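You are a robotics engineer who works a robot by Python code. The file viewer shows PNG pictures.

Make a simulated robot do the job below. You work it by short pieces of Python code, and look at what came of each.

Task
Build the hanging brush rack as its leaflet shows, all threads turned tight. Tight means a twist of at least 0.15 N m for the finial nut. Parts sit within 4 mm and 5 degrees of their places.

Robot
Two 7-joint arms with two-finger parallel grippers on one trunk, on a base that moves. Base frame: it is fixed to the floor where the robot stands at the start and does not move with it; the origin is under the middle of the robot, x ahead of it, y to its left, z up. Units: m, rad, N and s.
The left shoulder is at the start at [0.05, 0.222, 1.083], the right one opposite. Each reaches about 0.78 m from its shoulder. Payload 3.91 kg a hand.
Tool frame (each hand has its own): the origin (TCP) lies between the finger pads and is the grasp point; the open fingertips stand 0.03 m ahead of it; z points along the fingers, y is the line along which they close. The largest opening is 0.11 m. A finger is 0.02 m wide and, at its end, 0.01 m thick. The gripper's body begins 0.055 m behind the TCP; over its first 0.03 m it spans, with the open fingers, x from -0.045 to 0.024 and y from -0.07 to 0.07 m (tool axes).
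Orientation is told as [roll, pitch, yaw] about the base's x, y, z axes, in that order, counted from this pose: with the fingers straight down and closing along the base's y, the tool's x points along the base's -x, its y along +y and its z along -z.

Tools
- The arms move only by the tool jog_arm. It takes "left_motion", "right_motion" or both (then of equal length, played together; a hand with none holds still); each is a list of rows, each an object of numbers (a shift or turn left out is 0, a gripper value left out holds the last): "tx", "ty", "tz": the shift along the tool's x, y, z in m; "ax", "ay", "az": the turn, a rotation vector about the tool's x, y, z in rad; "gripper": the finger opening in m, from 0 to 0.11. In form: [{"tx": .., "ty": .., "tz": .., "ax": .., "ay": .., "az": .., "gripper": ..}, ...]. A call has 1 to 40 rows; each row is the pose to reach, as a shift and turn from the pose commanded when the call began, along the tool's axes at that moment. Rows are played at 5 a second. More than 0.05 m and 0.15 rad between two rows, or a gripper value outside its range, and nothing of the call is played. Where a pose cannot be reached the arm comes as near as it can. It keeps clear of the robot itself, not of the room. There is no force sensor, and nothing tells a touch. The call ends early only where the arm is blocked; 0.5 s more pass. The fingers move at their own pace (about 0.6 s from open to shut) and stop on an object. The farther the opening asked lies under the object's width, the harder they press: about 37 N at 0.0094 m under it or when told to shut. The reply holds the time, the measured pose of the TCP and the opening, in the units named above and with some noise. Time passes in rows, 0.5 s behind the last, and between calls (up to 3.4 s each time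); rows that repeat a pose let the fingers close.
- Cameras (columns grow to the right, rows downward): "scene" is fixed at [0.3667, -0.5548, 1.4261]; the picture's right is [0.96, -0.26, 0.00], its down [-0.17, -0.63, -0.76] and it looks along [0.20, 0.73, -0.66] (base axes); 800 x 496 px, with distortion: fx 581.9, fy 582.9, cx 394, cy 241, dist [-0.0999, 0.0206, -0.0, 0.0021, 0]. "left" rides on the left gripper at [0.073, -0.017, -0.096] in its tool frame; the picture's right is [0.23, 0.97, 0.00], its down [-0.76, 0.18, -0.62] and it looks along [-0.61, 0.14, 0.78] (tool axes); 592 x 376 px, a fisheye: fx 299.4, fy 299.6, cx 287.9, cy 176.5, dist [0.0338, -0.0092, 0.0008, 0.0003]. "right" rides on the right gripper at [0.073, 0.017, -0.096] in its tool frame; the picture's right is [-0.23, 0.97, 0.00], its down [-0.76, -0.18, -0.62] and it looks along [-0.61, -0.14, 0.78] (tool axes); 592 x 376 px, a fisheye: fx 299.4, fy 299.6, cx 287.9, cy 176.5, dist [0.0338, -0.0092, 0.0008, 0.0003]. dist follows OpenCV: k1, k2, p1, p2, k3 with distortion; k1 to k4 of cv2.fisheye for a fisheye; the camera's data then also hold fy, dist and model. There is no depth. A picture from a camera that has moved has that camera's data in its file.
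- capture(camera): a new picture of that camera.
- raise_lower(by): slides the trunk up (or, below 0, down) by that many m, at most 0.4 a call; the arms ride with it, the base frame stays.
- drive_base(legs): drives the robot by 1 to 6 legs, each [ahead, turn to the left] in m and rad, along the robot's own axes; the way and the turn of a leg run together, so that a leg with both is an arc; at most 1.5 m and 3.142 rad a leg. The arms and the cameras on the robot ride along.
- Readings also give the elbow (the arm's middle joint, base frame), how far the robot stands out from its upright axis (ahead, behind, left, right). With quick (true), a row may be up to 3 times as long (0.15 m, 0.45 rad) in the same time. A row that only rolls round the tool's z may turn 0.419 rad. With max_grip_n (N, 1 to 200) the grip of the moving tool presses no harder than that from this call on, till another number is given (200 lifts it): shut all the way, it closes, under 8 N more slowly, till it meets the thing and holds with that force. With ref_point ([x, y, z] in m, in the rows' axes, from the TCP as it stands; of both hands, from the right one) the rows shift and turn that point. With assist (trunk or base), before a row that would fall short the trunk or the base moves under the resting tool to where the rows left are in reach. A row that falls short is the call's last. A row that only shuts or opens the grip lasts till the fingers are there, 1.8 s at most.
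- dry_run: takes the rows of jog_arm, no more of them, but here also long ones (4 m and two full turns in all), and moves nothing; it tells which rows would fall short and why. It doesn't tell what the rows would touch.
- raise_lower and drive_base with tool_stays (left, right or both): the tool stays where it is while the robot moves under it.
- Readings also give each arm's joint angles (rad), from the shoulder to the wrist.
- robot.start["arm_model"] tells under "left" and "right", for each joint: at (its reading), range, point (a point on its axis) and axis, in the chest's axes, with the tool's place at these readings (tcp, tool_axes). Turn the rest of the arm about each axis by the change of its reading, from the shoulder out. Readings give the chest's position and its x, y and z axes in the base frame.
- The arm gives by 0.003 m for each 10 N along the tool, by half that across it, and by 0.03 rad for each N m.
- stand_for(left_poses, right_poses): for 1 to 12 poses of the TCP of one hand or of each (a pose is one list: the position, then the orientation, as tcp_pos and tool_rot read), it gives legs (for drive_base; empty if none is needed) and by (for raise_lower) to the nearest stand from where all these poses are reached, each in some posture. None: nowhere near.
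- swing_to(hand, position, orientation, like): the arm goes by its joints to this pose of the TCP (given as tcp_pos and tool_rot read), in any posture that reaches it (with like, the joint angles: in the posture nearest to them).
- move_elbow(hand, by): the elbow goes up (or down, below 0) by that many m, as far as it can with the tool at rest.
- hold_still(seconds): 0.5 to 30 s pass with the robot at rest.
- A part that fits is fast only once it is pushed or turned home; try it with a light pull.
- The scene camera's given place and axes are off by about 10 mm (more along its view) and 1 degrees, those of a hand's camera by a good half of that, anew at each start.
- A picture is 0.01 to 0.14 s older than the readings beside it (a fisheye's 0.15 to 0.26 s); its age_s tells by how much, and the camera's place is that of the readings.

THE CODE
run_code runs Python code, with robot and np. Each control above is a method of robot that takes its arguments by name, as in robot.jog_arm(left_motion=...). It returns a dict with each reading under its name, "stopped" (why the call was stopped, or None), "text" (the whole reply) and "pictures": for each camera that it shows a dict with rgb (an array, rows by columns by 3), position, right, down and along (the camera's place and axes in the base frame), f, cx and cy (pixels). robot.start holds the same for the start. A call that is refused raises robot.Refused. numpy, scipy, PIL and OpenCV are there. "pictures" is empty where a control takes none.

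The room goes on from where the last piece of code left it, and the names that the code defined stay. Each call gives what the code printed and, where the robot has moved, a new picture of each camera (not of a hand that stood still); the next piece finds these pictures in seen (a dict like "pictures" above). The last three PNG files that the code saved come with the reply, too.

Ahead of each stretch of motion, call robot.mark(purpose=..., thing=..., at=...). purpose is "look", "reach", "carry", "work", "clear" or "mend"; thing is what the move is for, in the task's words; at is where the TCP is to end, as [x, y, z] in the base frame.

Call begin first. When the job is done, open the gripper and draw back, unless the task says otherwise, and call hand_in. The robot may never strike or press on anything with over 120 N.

Request:
begin()

```text
The code runs in /workdir/runs/start0.
clock: 0.0
left_tcp_pos: [0.4495, 0.3259, 1.0105]
left_tool_rot: [0.001, 0.002, 0.0]
left_width: 0.1102
left_joint angles: [1.482, 0.995, -1.059, 1.639, 1.55, -2.011, 0.628]
left_elbow: [0.2283, 0.4619, 1.0749]
right_tcp_pos: [0.3381, -0.0459, 1.0503]
right_tool_rot: [-0.001, 0.001, 0.0]
right_width: 0.1102
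right_joint angles: [1.651, 0.344, -1.103, 1.902, -1.321, 2.007, -1.51]
right_elbow: [0.3355, -0.3054, 1.1131]
trunk travel left (down, up): [-0.325, 0.157]
robot x, y, heading: [0.0008, -0.0013, -0.002]
stands out: [0.498, 0.293, 0.532, 0.37]
chest position: [-0.0, 0.0, 1.0831]
chest axes: [[1.0, 0.0, 0.0], [0.0, 1.0, 0.0], [0.0, 0.0, 1.0]]
at 0 s; pictures: scene, right, left
```

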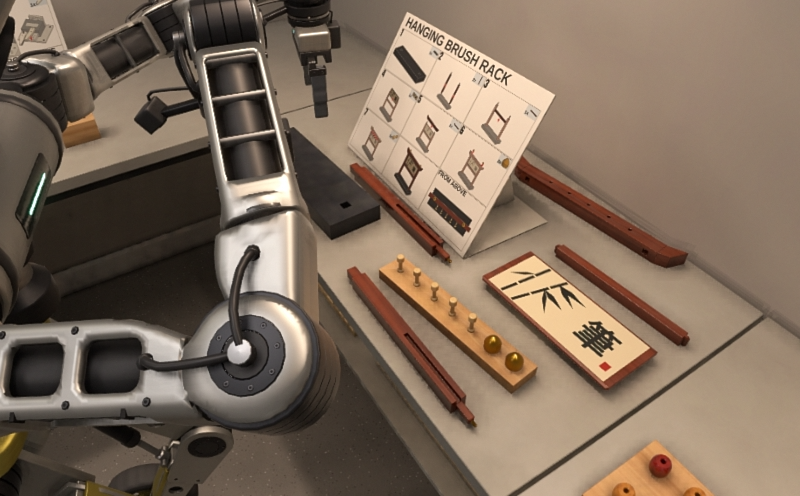

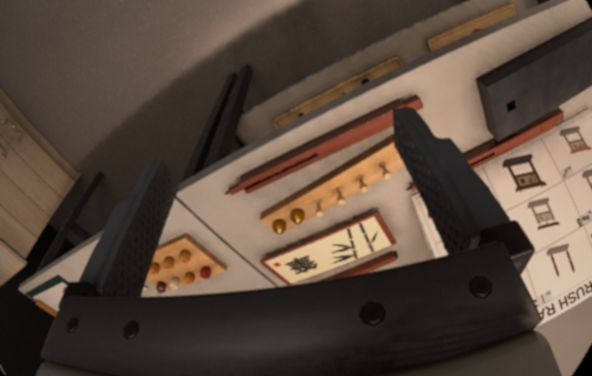

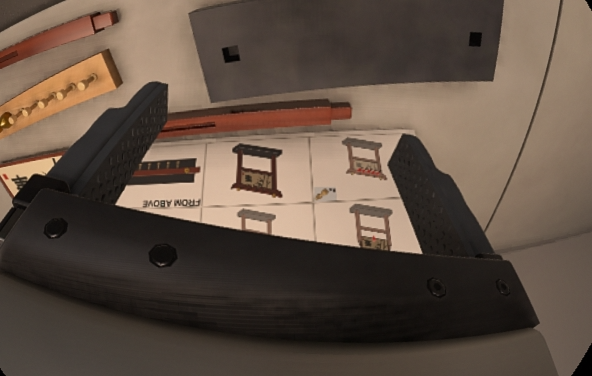

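```python
import cv2, os
from PIL import Image
print(robot.start.keys())
for k,v in robot.start.items():
    if k not in('pictures',): print(k, v)
P=robot.start['pictures']
for k,p in P.items():
    print(k,{a:b for a,b in p.items() if a!='rgb'}, p['rgb'].shape)
def save(img,name,s=1):
    im=Image.fromarray(np.ascontiguousarray(img))
    if s!=1: im=im.resize((int(im.width*s),int(im.height*s)),Image.LANCZOS)
    im.save(name)
sc=P['scene']['rgb']
save(sc[0:270,335:570],'a.png',5)
save(sc[140:440,320:700],'b.png',4)
print(os.listdir('.'))
```

```text
dict_keys(['stopped', 'text', 'clock', 'left_tcp_pos', 'left_tool_rot', 'left_width', 'left_joint angles', 'left_elbow', 'right_tcp_pos', 'right_tool_rot', 'right_width', 'right_joint angles', 'right_elbow', 'trunk travel left (down, up)', 'robot x, y, heading', 'stands out', 'chest position', 'chest axes', 'pictures', 'arm_model'])
stopped None
text clock: 0.0
left_tcp_pos: [0.4495, 0.3259, 1.0105]
left_tool_rot: [0.001, 0.002, 0.0]
left_width: 0.1102
left_joint angles: [1.482, 0.995, -1.059, 1.639, 1.55, -2.011, 0.628]
left_elbow: [0.2283, 0.4619, 1.0749]
right_tcp_pos: [0.3381, -0.0459, 1.0503]
right_tool_rot: [-0.001, 0.001, 0.0]
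right_width: 0.1102
right_joint angles: [1.651, 0.344, -1.103, 1.902, -1.321, 2.007, -1.51]
right_elbow: [0.3355, -0.3054, 1.1131]
trunk travel left (down, up): [-0.325, 0.157]
robot x, y, heading: [0.0008, -0.0013, -0.002]
stands out: [0.498, 0.293, 0.532, 0.37]
chest position: [-0.0, 0.0, 1.0831]
chest axes: [[1.0, 0.0, 0.0], [0.0, 1.0, 0.0], [0.0, 0.0, 1.0]]
clock 0.0
left_tcp_pos [0.4495, 0.3259, 1.0105]
left_tool_rot [0.001, 0.002, 0.0]
left_width 0.1102
left_joint angles [1.482, 0.995, -1.059, 1.639, 1.55, -2.011, 0.628]
left_elbow [0.2283, 0.4619, 1.0749]
right_tcp_pos [0.3381, -0.0459, 1.0503]
right_tool_rot [-0.001, 0.001, 0.0]
right_width 0.1102
right_joint angles [1.651, 0.344, -1.103, 1.902, -1.321, 2.007, -1.51]
right_elbow [0.3355, -0.3054, 1.1131]
trunk travel left (down, up) [-0.325, 0.157]
robot x, y, heading [0.0008, -0.0013, -0.002]
stands out [0.498, 0.293, 0.532, 0.37]
chest position [-0.0, 0.0, 1.0831]
chest axes [[1.0, 0.0, 0.0], [0.0, 1.0, 0.0], [0.0, 0.0, 1.0]]
arm_model {'left': {'at': [1.48196, 0.99431, -1.05907, 1.63974, 1.54968, -2.0101, 0.62797], 'range': [[-1.15192, 2.96706], [-0.40143, 2.56563], [-2.56563, 2.56563], [0.03491, 2.51327], [-2.86234, 2.86234], [-2.00713, 2.00713], [-3.00197, 3.00197]], 'point': [[0.05, 0.1578, 0.0], [0.05, 0.2222, 0.0], [0.0985, 0.2971, -0.0043], [0.227, 0.4622, -0.0059], [0.3064, 0.4293, 0.0329], [0.4498, 0.3251, 0.1162], [0.4498, 0.3251, 0.0612]], 'axis': [[0.0, -1.0, 0.0], [0.0887, 0.0, 0.9961], [-0.543, -0.8384, 0.0483], [0.3316, -0.267, -0.9049], [-0.7323, 0.5318, -0.4253], [-0.5876, -0.8091, 0.0], [0.0, 0.0, 1.0]], 'slides': [False, False, False, False, False, False, False], 'tcp': [0.4498, 0.3251, -0.0738], 'tool_axes': [[-1.0, 0.0001, 0.0], [0.0001, 1.0, 0.0], [0.0, 0.0, -1.0]]}, 'right': {'at': [1.65021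, 0.34313, -1.10375, 1.90154, -1.32034, 2.00713, -1.50954], 'range': [[-1.15192, 2.96706], [-0.40143, 2.56563], [-2.56563, 2.56563], [0.03491, 2.51327], [-2.86234, 2.86234], [-2.00713, 2.00713], [-3.00197, 3.00197]], 'point': [[0.05, -0.1578, 0.0], [0.05, -0.2222, 0.0], [0.1338, -0.2523, 0.0067], [0.3346, -0.3055, 0.0317], [0.349, -0.2231, 0.0751], [0.3381, -0.0459, 0.1579], [0.3381, -0.0459, 0.1029]], 'axis': [[0.0, -1.0, 0.0], [0.0794, 0.0, -0.9968], [0.9388, -0.3364, 0.0747], [-0.2218, -0.424, 0.8781], [-0.0556, 0.9045, 0.4228], [-0.9981, -0.0615, 0.0004], [-0.0004, 0.0001, -1.0]], 'slides': [False, False, False, False, False, False, False], 'tcp': [0.338, -0.0459, -0.0321], 'tool_axes': [[-1.0, -0.0002, 0.0004], [-0.0002, 1.0, 0.0001], [-0.0004, 0.0001, -1.0]]}}
scene {'position': array([ 0.3667, -0.5548,  1.4261]), 'right': array([ 0.9645, -0.2642,  0.    ]), 'down': array([-0.1732, -0.6323, -0.7551]), 'along': array([ 0.1995,  0.7283, -0.6556]), 'f': 581.9, 'cx': 394.0, 'cy': 241.0, 'fy': 582.9, 'dist': array([-0.0999,  0.0206, -0.    ,  0.0021,  0.    ]), 'model': 'radial', 'age_s': 0.086} (496, 800, 3)
right {'position': array([ 0.2655, -0.0274,  1.1472]), 'right': array([2.269e-01, 9.739e-01, 9.000e-04]), 'down': array([ 0.7624, -0.1783,  0.6221]), 'along': array([ 0.606 , -0.1405, -0.783 ]), 'f': 299.4, 'cx': 287.9, 'cy': 176.5, 'fy': 299.6, 'dist': array([ 0.0338, -0.0092,  0.0008,  0.0003]), 'model': 'fisheye', 'age_s': 0.259} (376, 592, 3)
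left {'position': array([0.3773, 0.3078, 1.1048]), 'right': array([-2.291e-01,  9.734e-01,  4.000e-04]), 'down': array([0.7618, 0.1791, 0.6225]), 'along': array([ 0.606 ,  0.1429, -0.7826]), 'f': 299.4, 'cx': 287.9, 'cy': 176.5, 'fy': 299.6, 'dist': array([ 0.0338, -0.0092,  0.0008,  0.0003]), 'model': 'fisheye', 'age_s': 0.179} (376, 592, 3)
['now.json', '.link', '.new', 'a.png', '.mark', '.shown', 'printed.txt', 'pics', 'b.png']
at 0 s; pictures: a.png, b.png
```

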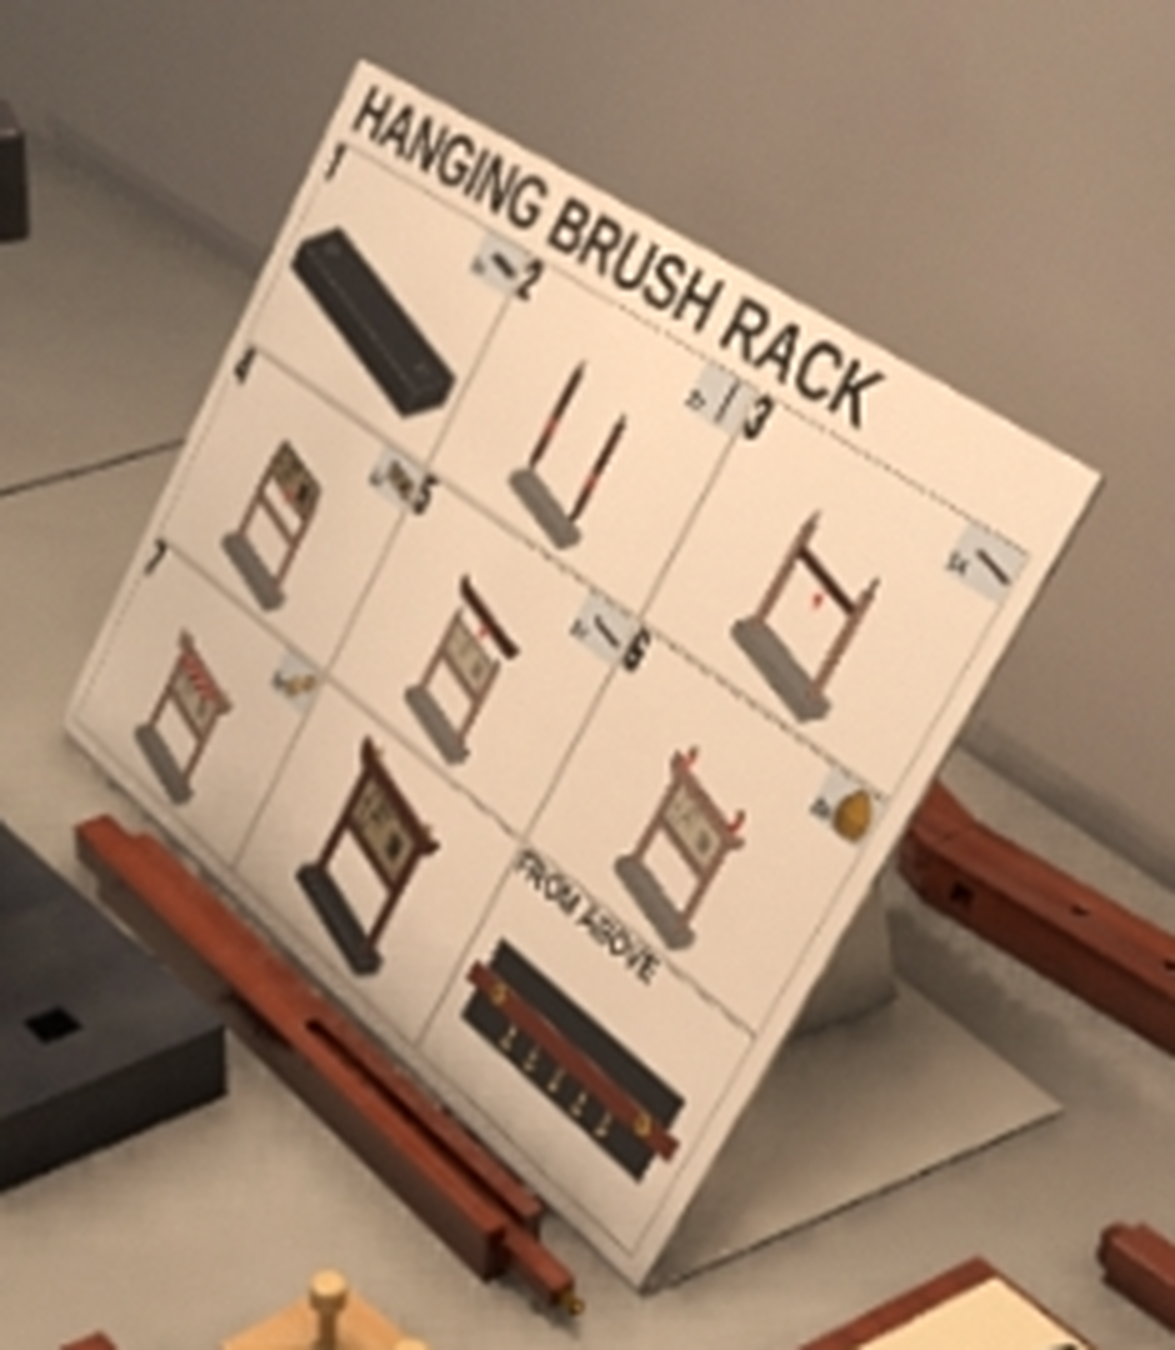

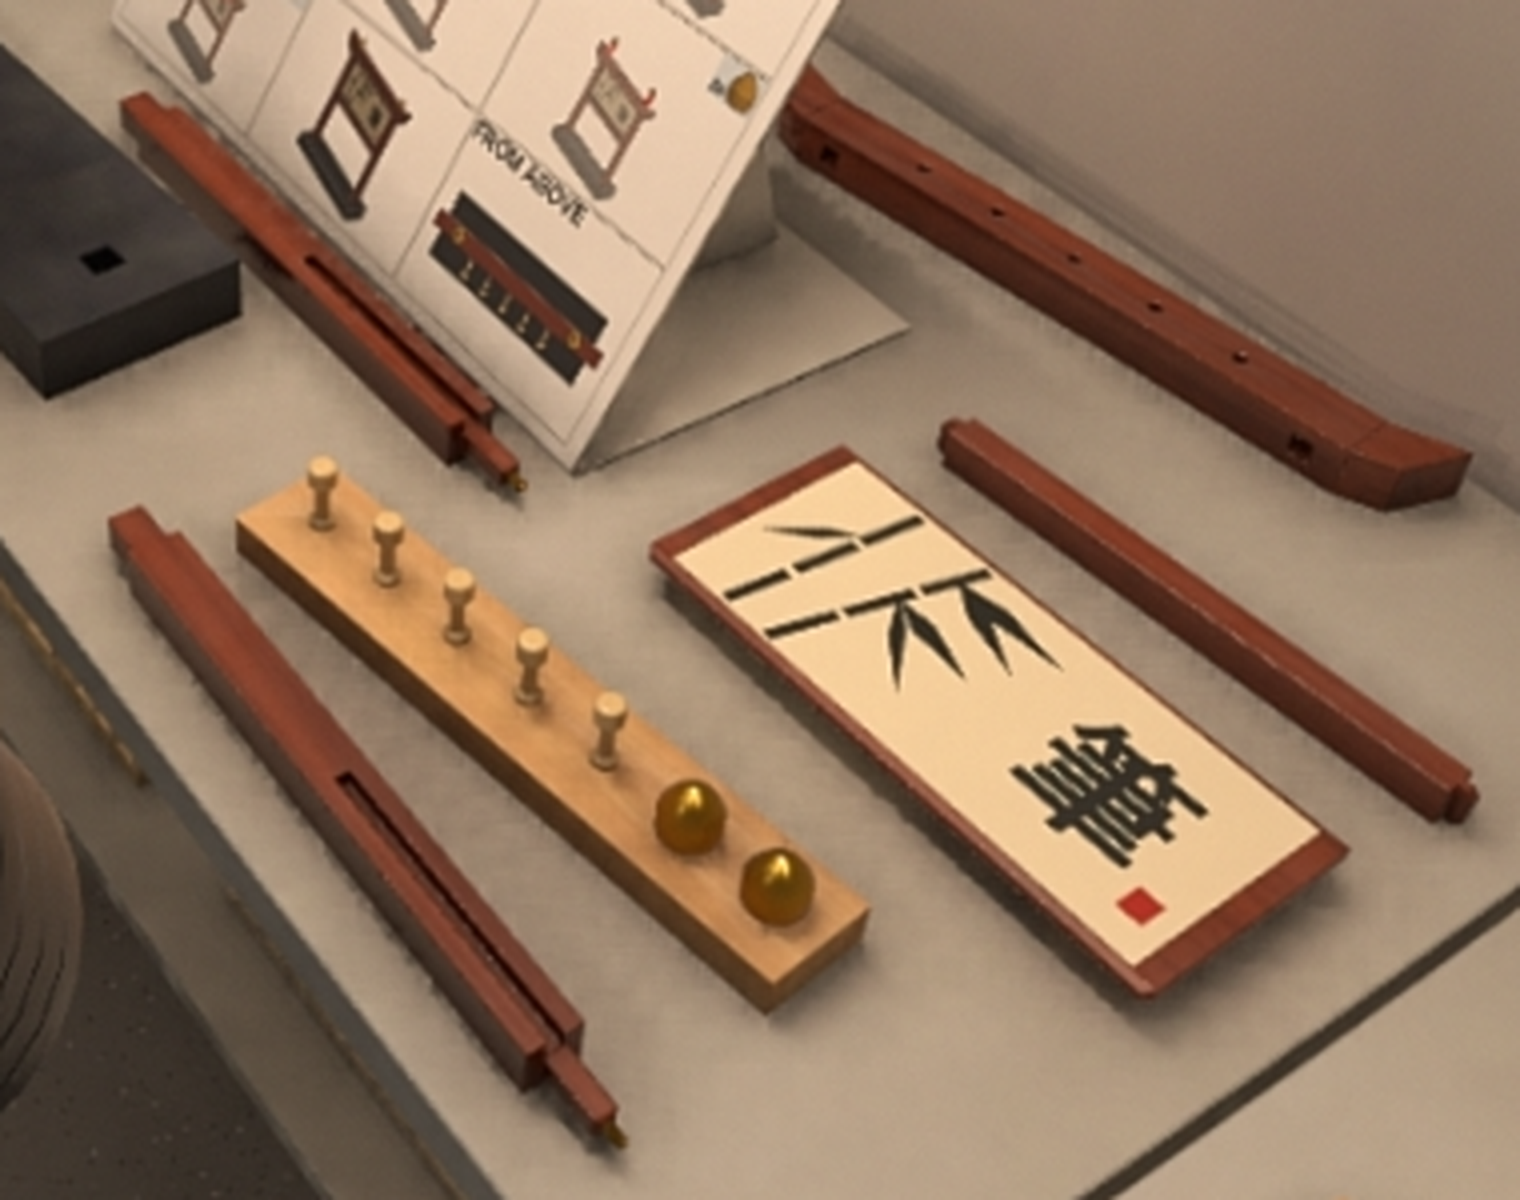

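```python
import time
from scipy.spatial.transform import Rotation as Rot
from scipy.optimize import least_squares
def camR(c): return np.array([c['right'],c['down'],c['along']],float).T   # cam->base
def Kmat(c): return np.array([[c['f'],0,c['cx']],[0,c['fy'],c['cy']],[0,0,1.]])
def proj(c,X):
    X=np.atleast_2d(np.array(X,float)); Y=(X-np.array(c['position']))@camR(c)
    if c['model']=='fisheye':
        r=np.hypot(Y[:,0],Y[:,1]); th=np.arctan2(r,Y[:,2]); k=c['dist']
        td=th*(1+k[0]*th**2+k[1]*th**4+k[2]*th**6+k[3]*th**8); s=td/np.maximum(r,1e-12)
        return np.c_[c['f']*Y[:,0]*s+c['cx'],c['fy']*Y[:,1]*s+c['cy']]
    else:
        x=Y[:,0]/Y[:,2]; y=Y[:,1]/Y[:,2]; k1,k2,p1,p2,k3=c['dist']; r2=x*x+y*y
        rad=1+k1*r2+k2*r2**2+k3*r2**3
        xd=x*rad+2*p1*x*y+p2*(r2+2*x*x); yd=y*rad+p1*(r2+2*y*y)+2*p2*x*y
        return np.c_[c['f']*xd+c['cx'],c['fy']*yd+c['cy']]
def rays(c,uv):
    uv=np.atleast_2d(np.array(uv,float))
    if c['model']=='fisheye':
        x=(uv[:,0]-c['cx'])/c['f']; y=(uv[:,1]-c['cy'])/c['fy']; td=np.hypot(x,y); th=td.copy(); k=c['dist']
        for i in range(20): th=td/(1+k[0]*th**2+k[1]*th**4+k[2]*th**6+k[3]*th**8)
        s=np.sin(th)/np.maximum(td,1e-12); D=np.c_[x*s,y*s,np.cos(th)]
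    else:
        u=cv2.undistortPointsIter(uv.reshape(-1,1,2),Kmat(c),np.array(c['dist'],float),None,None,(cv2.TERM_CRITERIA_COUNT|cv2.TERM_CRITERIA_EPS,50,1e-10)).reshape(-1,2)
        D=np.c_[u,np.ones(len(u))]; D/=np.linalg.norm(D,axis=1)[:,None]
    return D@camR(c).T
def onz(c,uv,z):
    D=rays(c,uv); p=np.array(c['position']); t=(z-p[2])/D[:,2]; return p+D*t[:,None]
def tri(obs):
    A=np.zeros((3,3)); b=np.zeros(3)
    for c,uv in obs:
        d=rays(c,uv)[0]; M=np.eye(3)-np.outer(d,d); A+=M; b+=M@np.array(c['position'])
    X=np.linalg.solve(A,b)
    return X,[np.round(proj(c,X)[0]-np.array(uv),1) for c,uv in obs]
def avgcap(cam,n=6):
    ims=[]
    for i in range(n):
        r=robot.capture(camera=cam); p=r['pictures'][cam]; ims.append(p['rgb'].astype(float))
    p=dict(p); p['rgb']=np.clip(np.mean(ims,0)+.5,0,255).astype(np.uint8); p['rd']={k:v for k,v in r.items() if k not in('pictures','text')}
    return p
np.set_printoptions(precision=4,suppress=True,linewidth=160)
t=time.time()
S0=avgcap('scene',8); L0=avgcap('left',6); R0=avgcap('right',6)
print(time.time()-t, S0['rd']['clock'], R0['rd']['clock'], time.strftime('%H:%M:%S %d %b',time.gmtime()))
save(S0['rgb'],'a.png',2); save(L0['rgb'],'b.png',3); save(R0['rgb'],'c.png',3)
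```

```text
Traceback (most recent call last):
  File "code2", line 45, in <module>
    print(time.time()-t, S0['rd']['clock'], R0['rd']['clock'], time.strftime('%H:%M:%S %d %b',time.gmtime()))
                         ~~~~~~~~^^^^^^^^^
KeyError: 'clock'
at 0 s; pictures: none, as the robot has not moved
```

```python
print(S0['rd'])
save(S0['rgb'],'a.png',2); save(L0['rgb'],'b.png',3); save(R0['rgb'],'c.png',3)
```

```text
{'stopped': None, 'taken': ''}
at 0 s; pictures: a.png, b.png, c.png
```

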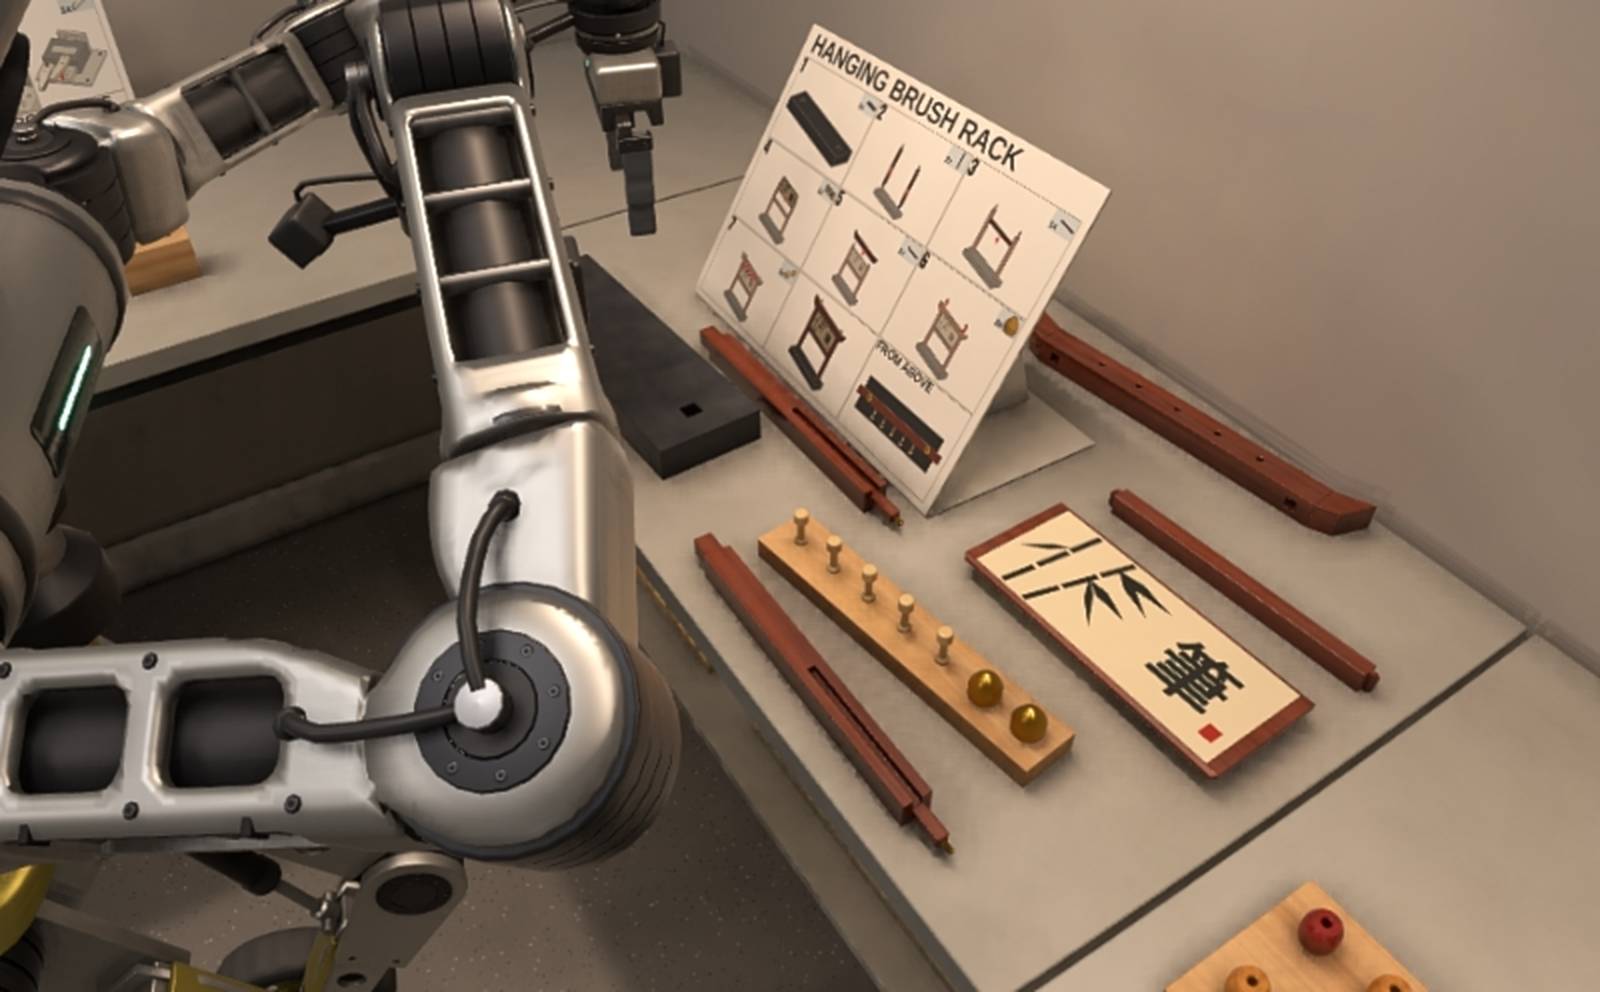

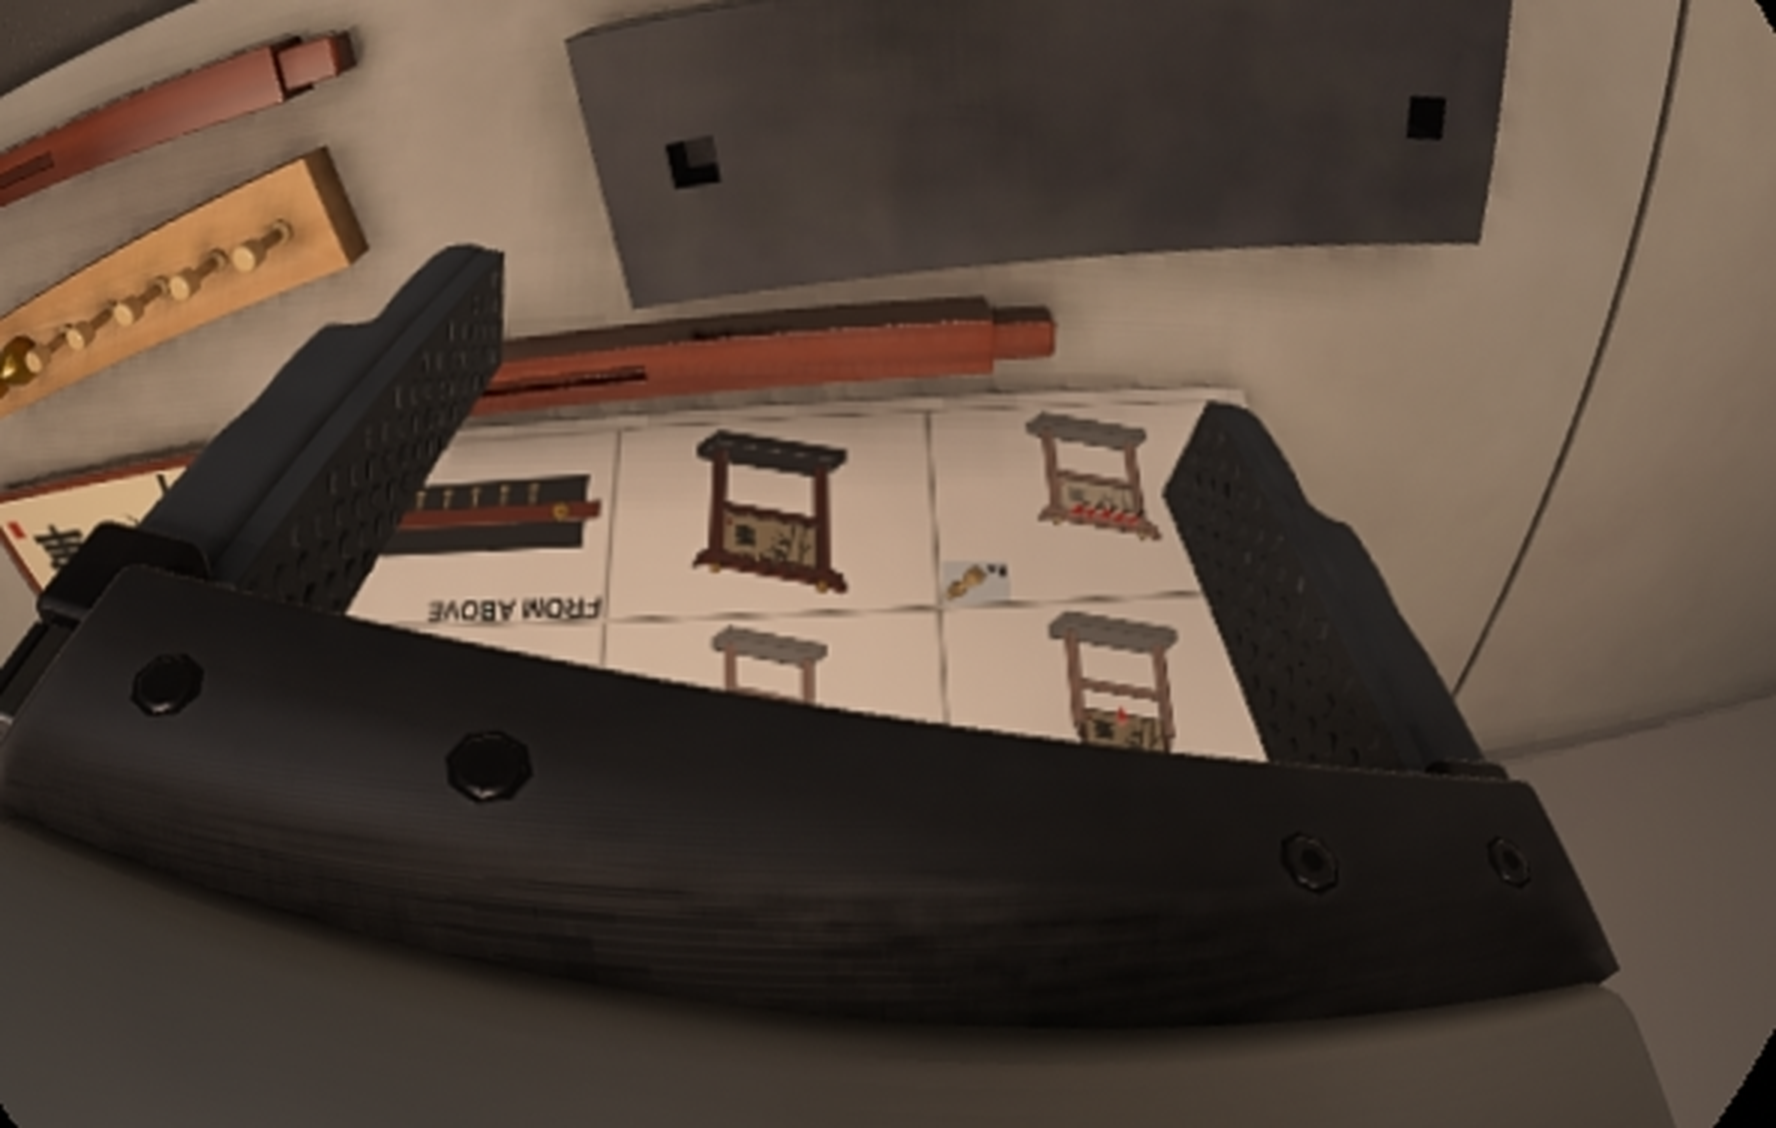

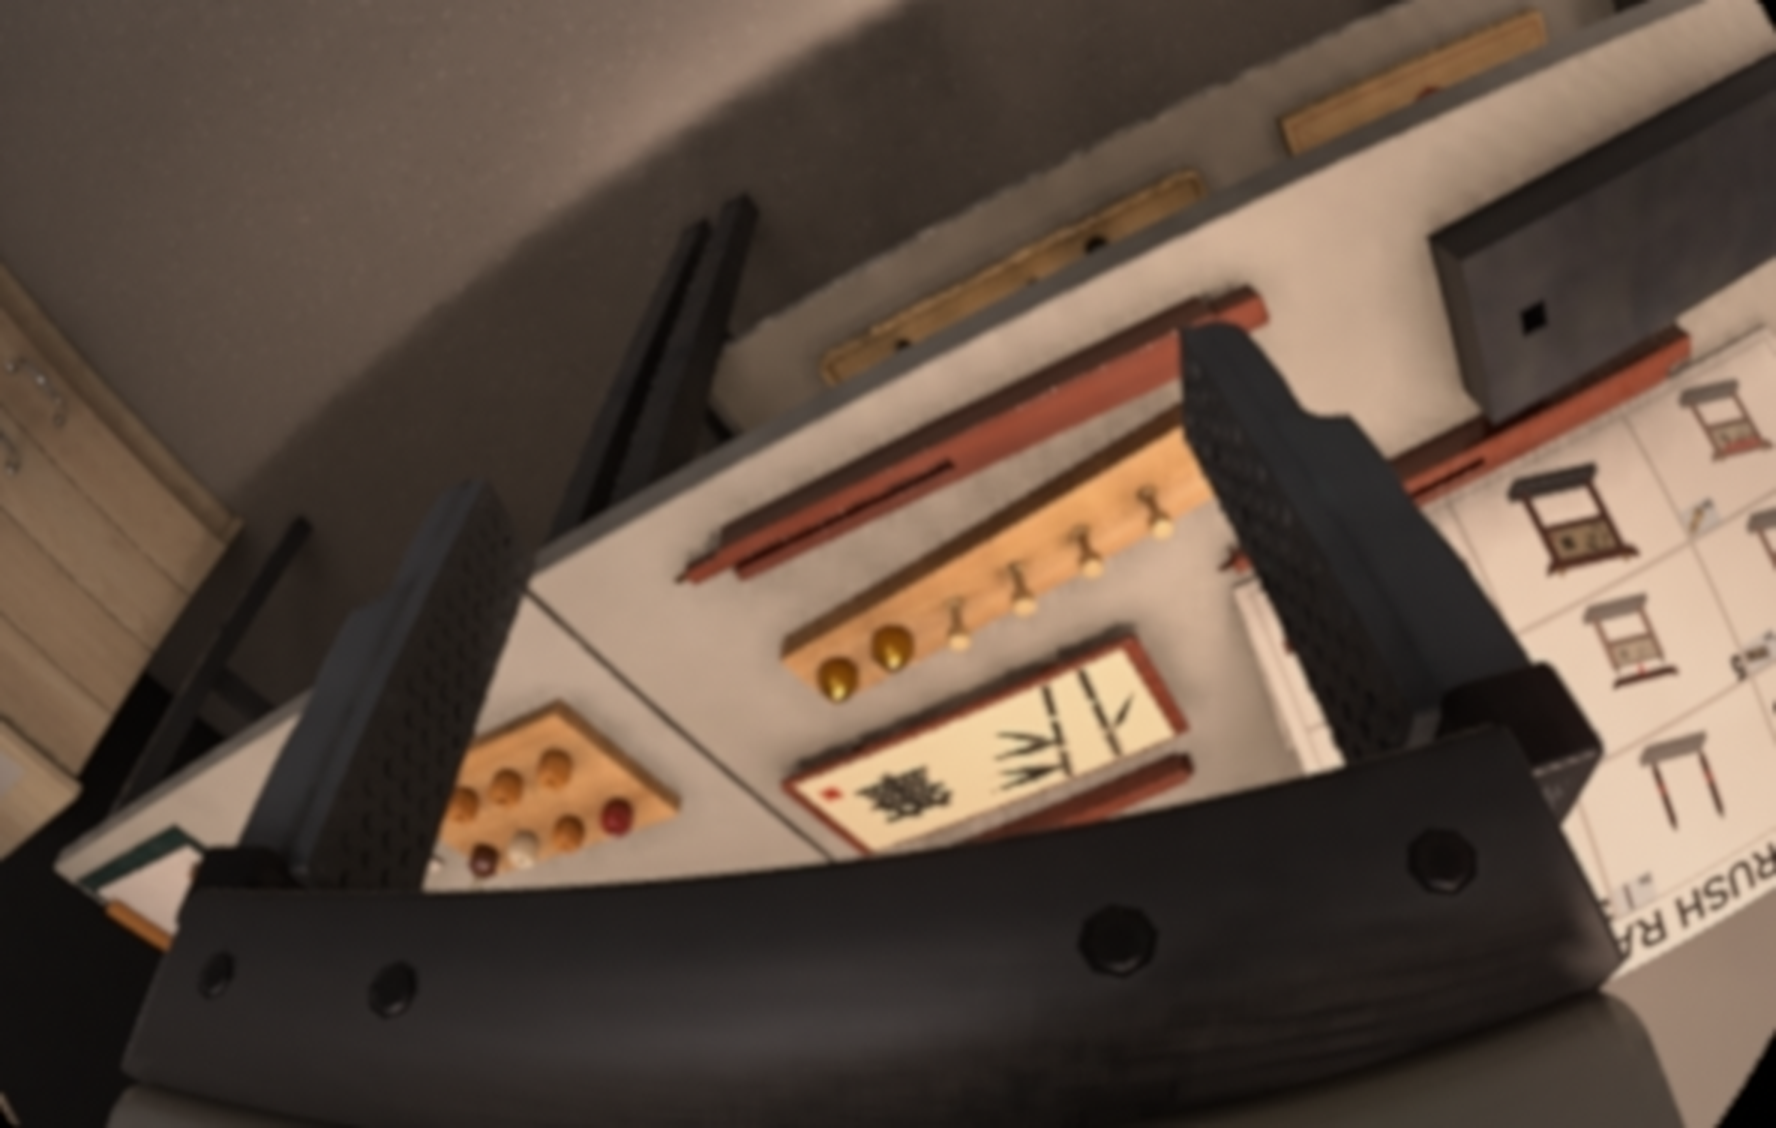

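```python
from PIL import ImageDraw
def zoom(c,x0,y0,x1,y1,name,s=None,step=10,pts=None,lines=None,gain=1.0,gamma=1.0,grid=True):
    img=c['rgb'] if isinstance(c,dict) else c
    x0=max(0,int(x0));y0=max(0,int(y0));x1=min(img.shape[1],int(x1));y1=min(img.shape[0],int(y1))
    if s is None: s=int(max(1,min(1500/(x1-x0),1200/(y1-y0))))
    a=img[y0:y1,x0:x1].astype(float)/255
    a=np.clip((a*gain)**gamma,0,1)
    im=Image.fromarray((a*255).astype(np.uint8)).resize(((x1-x0)*s,(y1-y0)*s),Image.BICUBIC)
    d=ImageDraw.Draw(im)
    T=lambda u,v:((u-x0+.5)*s,(v-y0+.5)*s)
    if grid:
        for u in range((x0//step+1)*step,x1,step):
            X=T(u,0)[0]; d.line([(X,0),(X,8)],fill=(0,255,255)); d.text((X+2,8),str(u),fill=(0,255,255))
            for v in range((y0//step+1)*step,y1,step):
                Y=T(u,v)[1]; d.line([(X-2,Y),(X+2,Y)],fill=(0,255,255)); d.line([(X,Y-2),(X,Y+2)],fill=(0,255,255))
        for v in range((y0//step+1)*step,y1,step):
            Y=T(0,v)[1]; d.line([(0,Y),(8,Y)],fill=(0,255,255)); d.text((10,Y-5),str(v),fill=(0,255,255))
    if pts is not None:
        for p in np.atleast_2d(pts):
            X,Y=T(*p); d.ellipse([X-3,Y-3,X+3,Y+3],outline=(0,255,0))
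    if lines is not None:
        for l in lines:
            d.line([T(*p) for p in l],fill=(0,255,0),width=1)
    im.save(name); print(name,'origin',x0,y0,'scale',s,': u=x0+X/s-.5')
    return im
zoom(S0,280,120,480,280,'a.png',gamma=0.7)
zoom(S0,340,240,560,440,'b.png',gamma=0.8)
zoom(L0,0,0,260,160,'c.png',gamma=0.7)
```

```text
a.png origin 280 120 scale 7 : u=x0+X/s-.5
b.png origin 340 240 scale 6 : u=x0+X/s-.5
c.png origin 0 0 scale 5 : u=x0+X/s-.5
at 0 s; pictures: a.png, b.png, c.png
```

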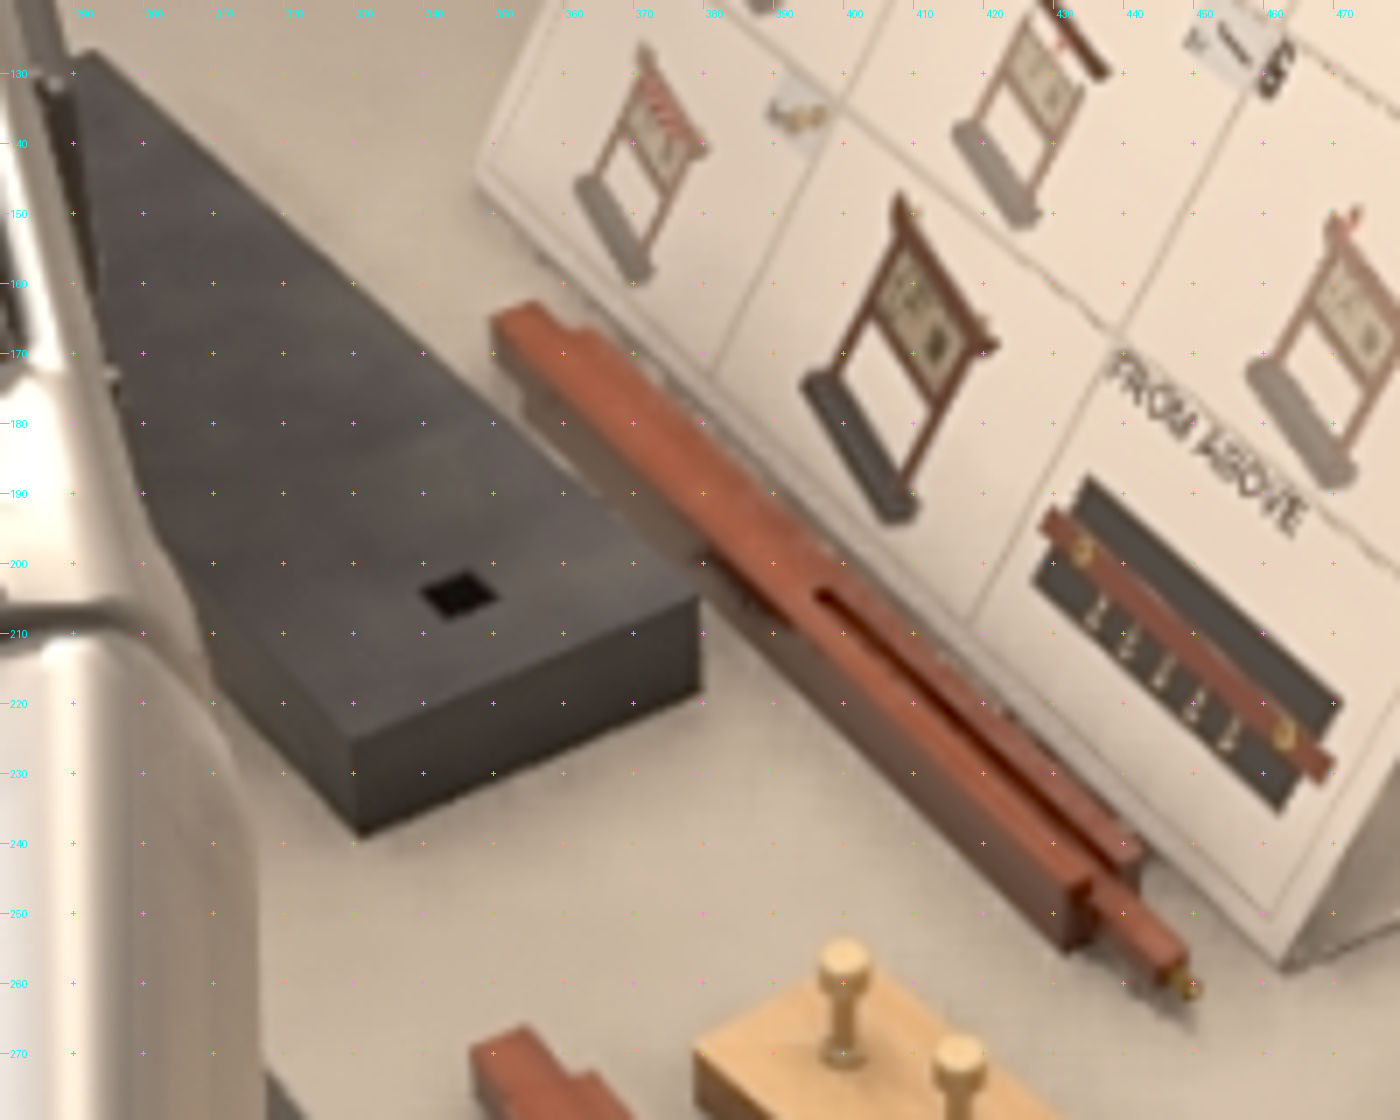

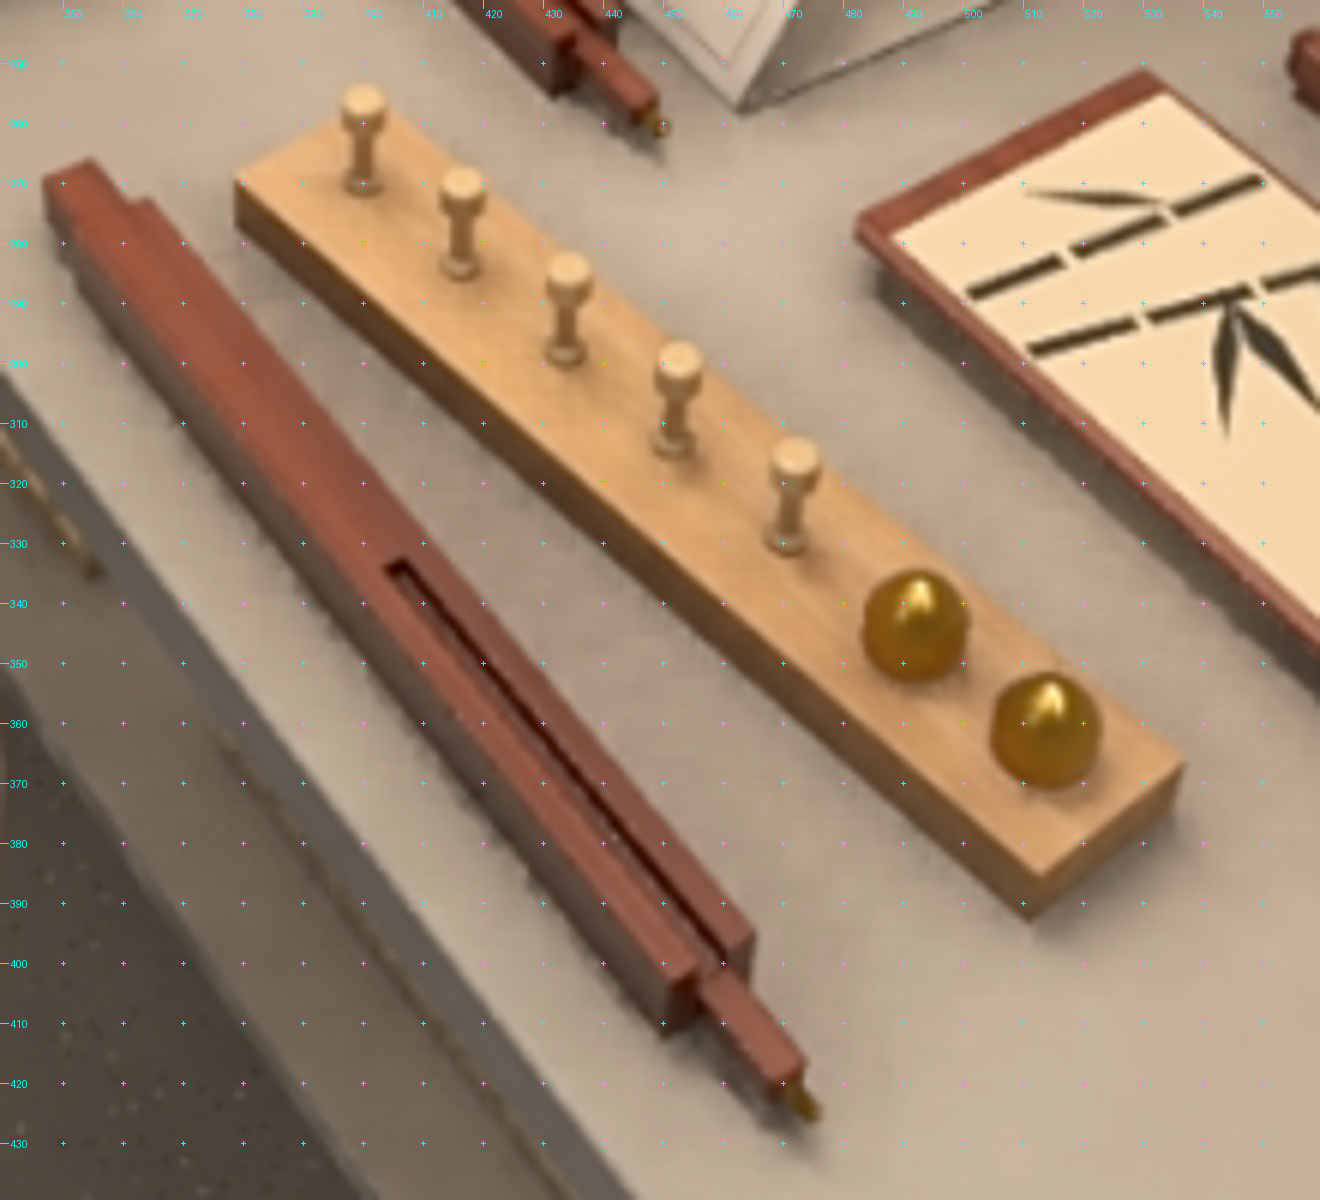

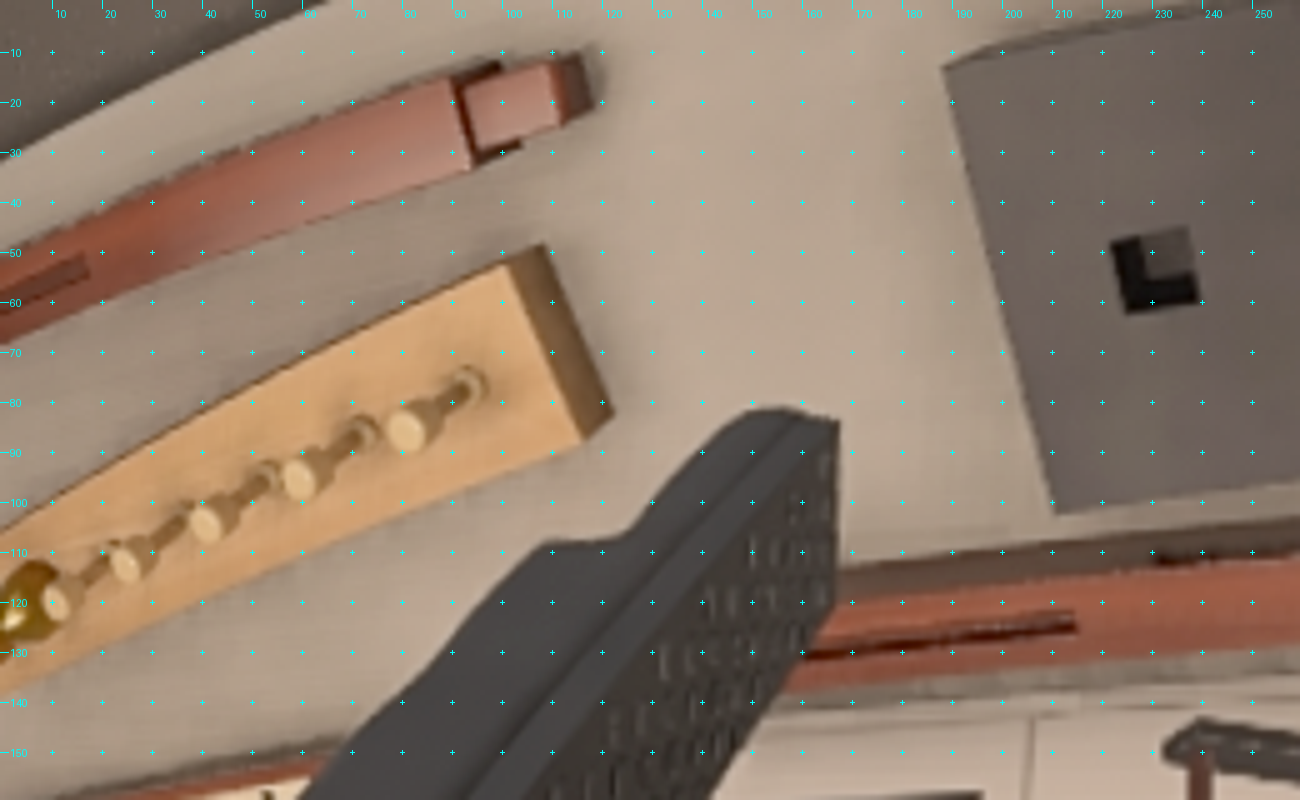

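```python
zoom(L0,220,0,520,200,'a.png',gamma=0.7)
zoom(R0,210,80,450,300,'b.png',gamma=0.8)
zoom(R0,400,0,592,270,'c.png',gamma=0.7)
```

```text
a.png origin 220 0 scale 5 : u=x0+X/s-.5
b.png origin 210 80 scale 5 : u=x0+X/s-.5
c.png origin 400 0 scale 4 : u=x0+X/s-.5
at 0 s; pictures: a.png, b.png, c.png
```

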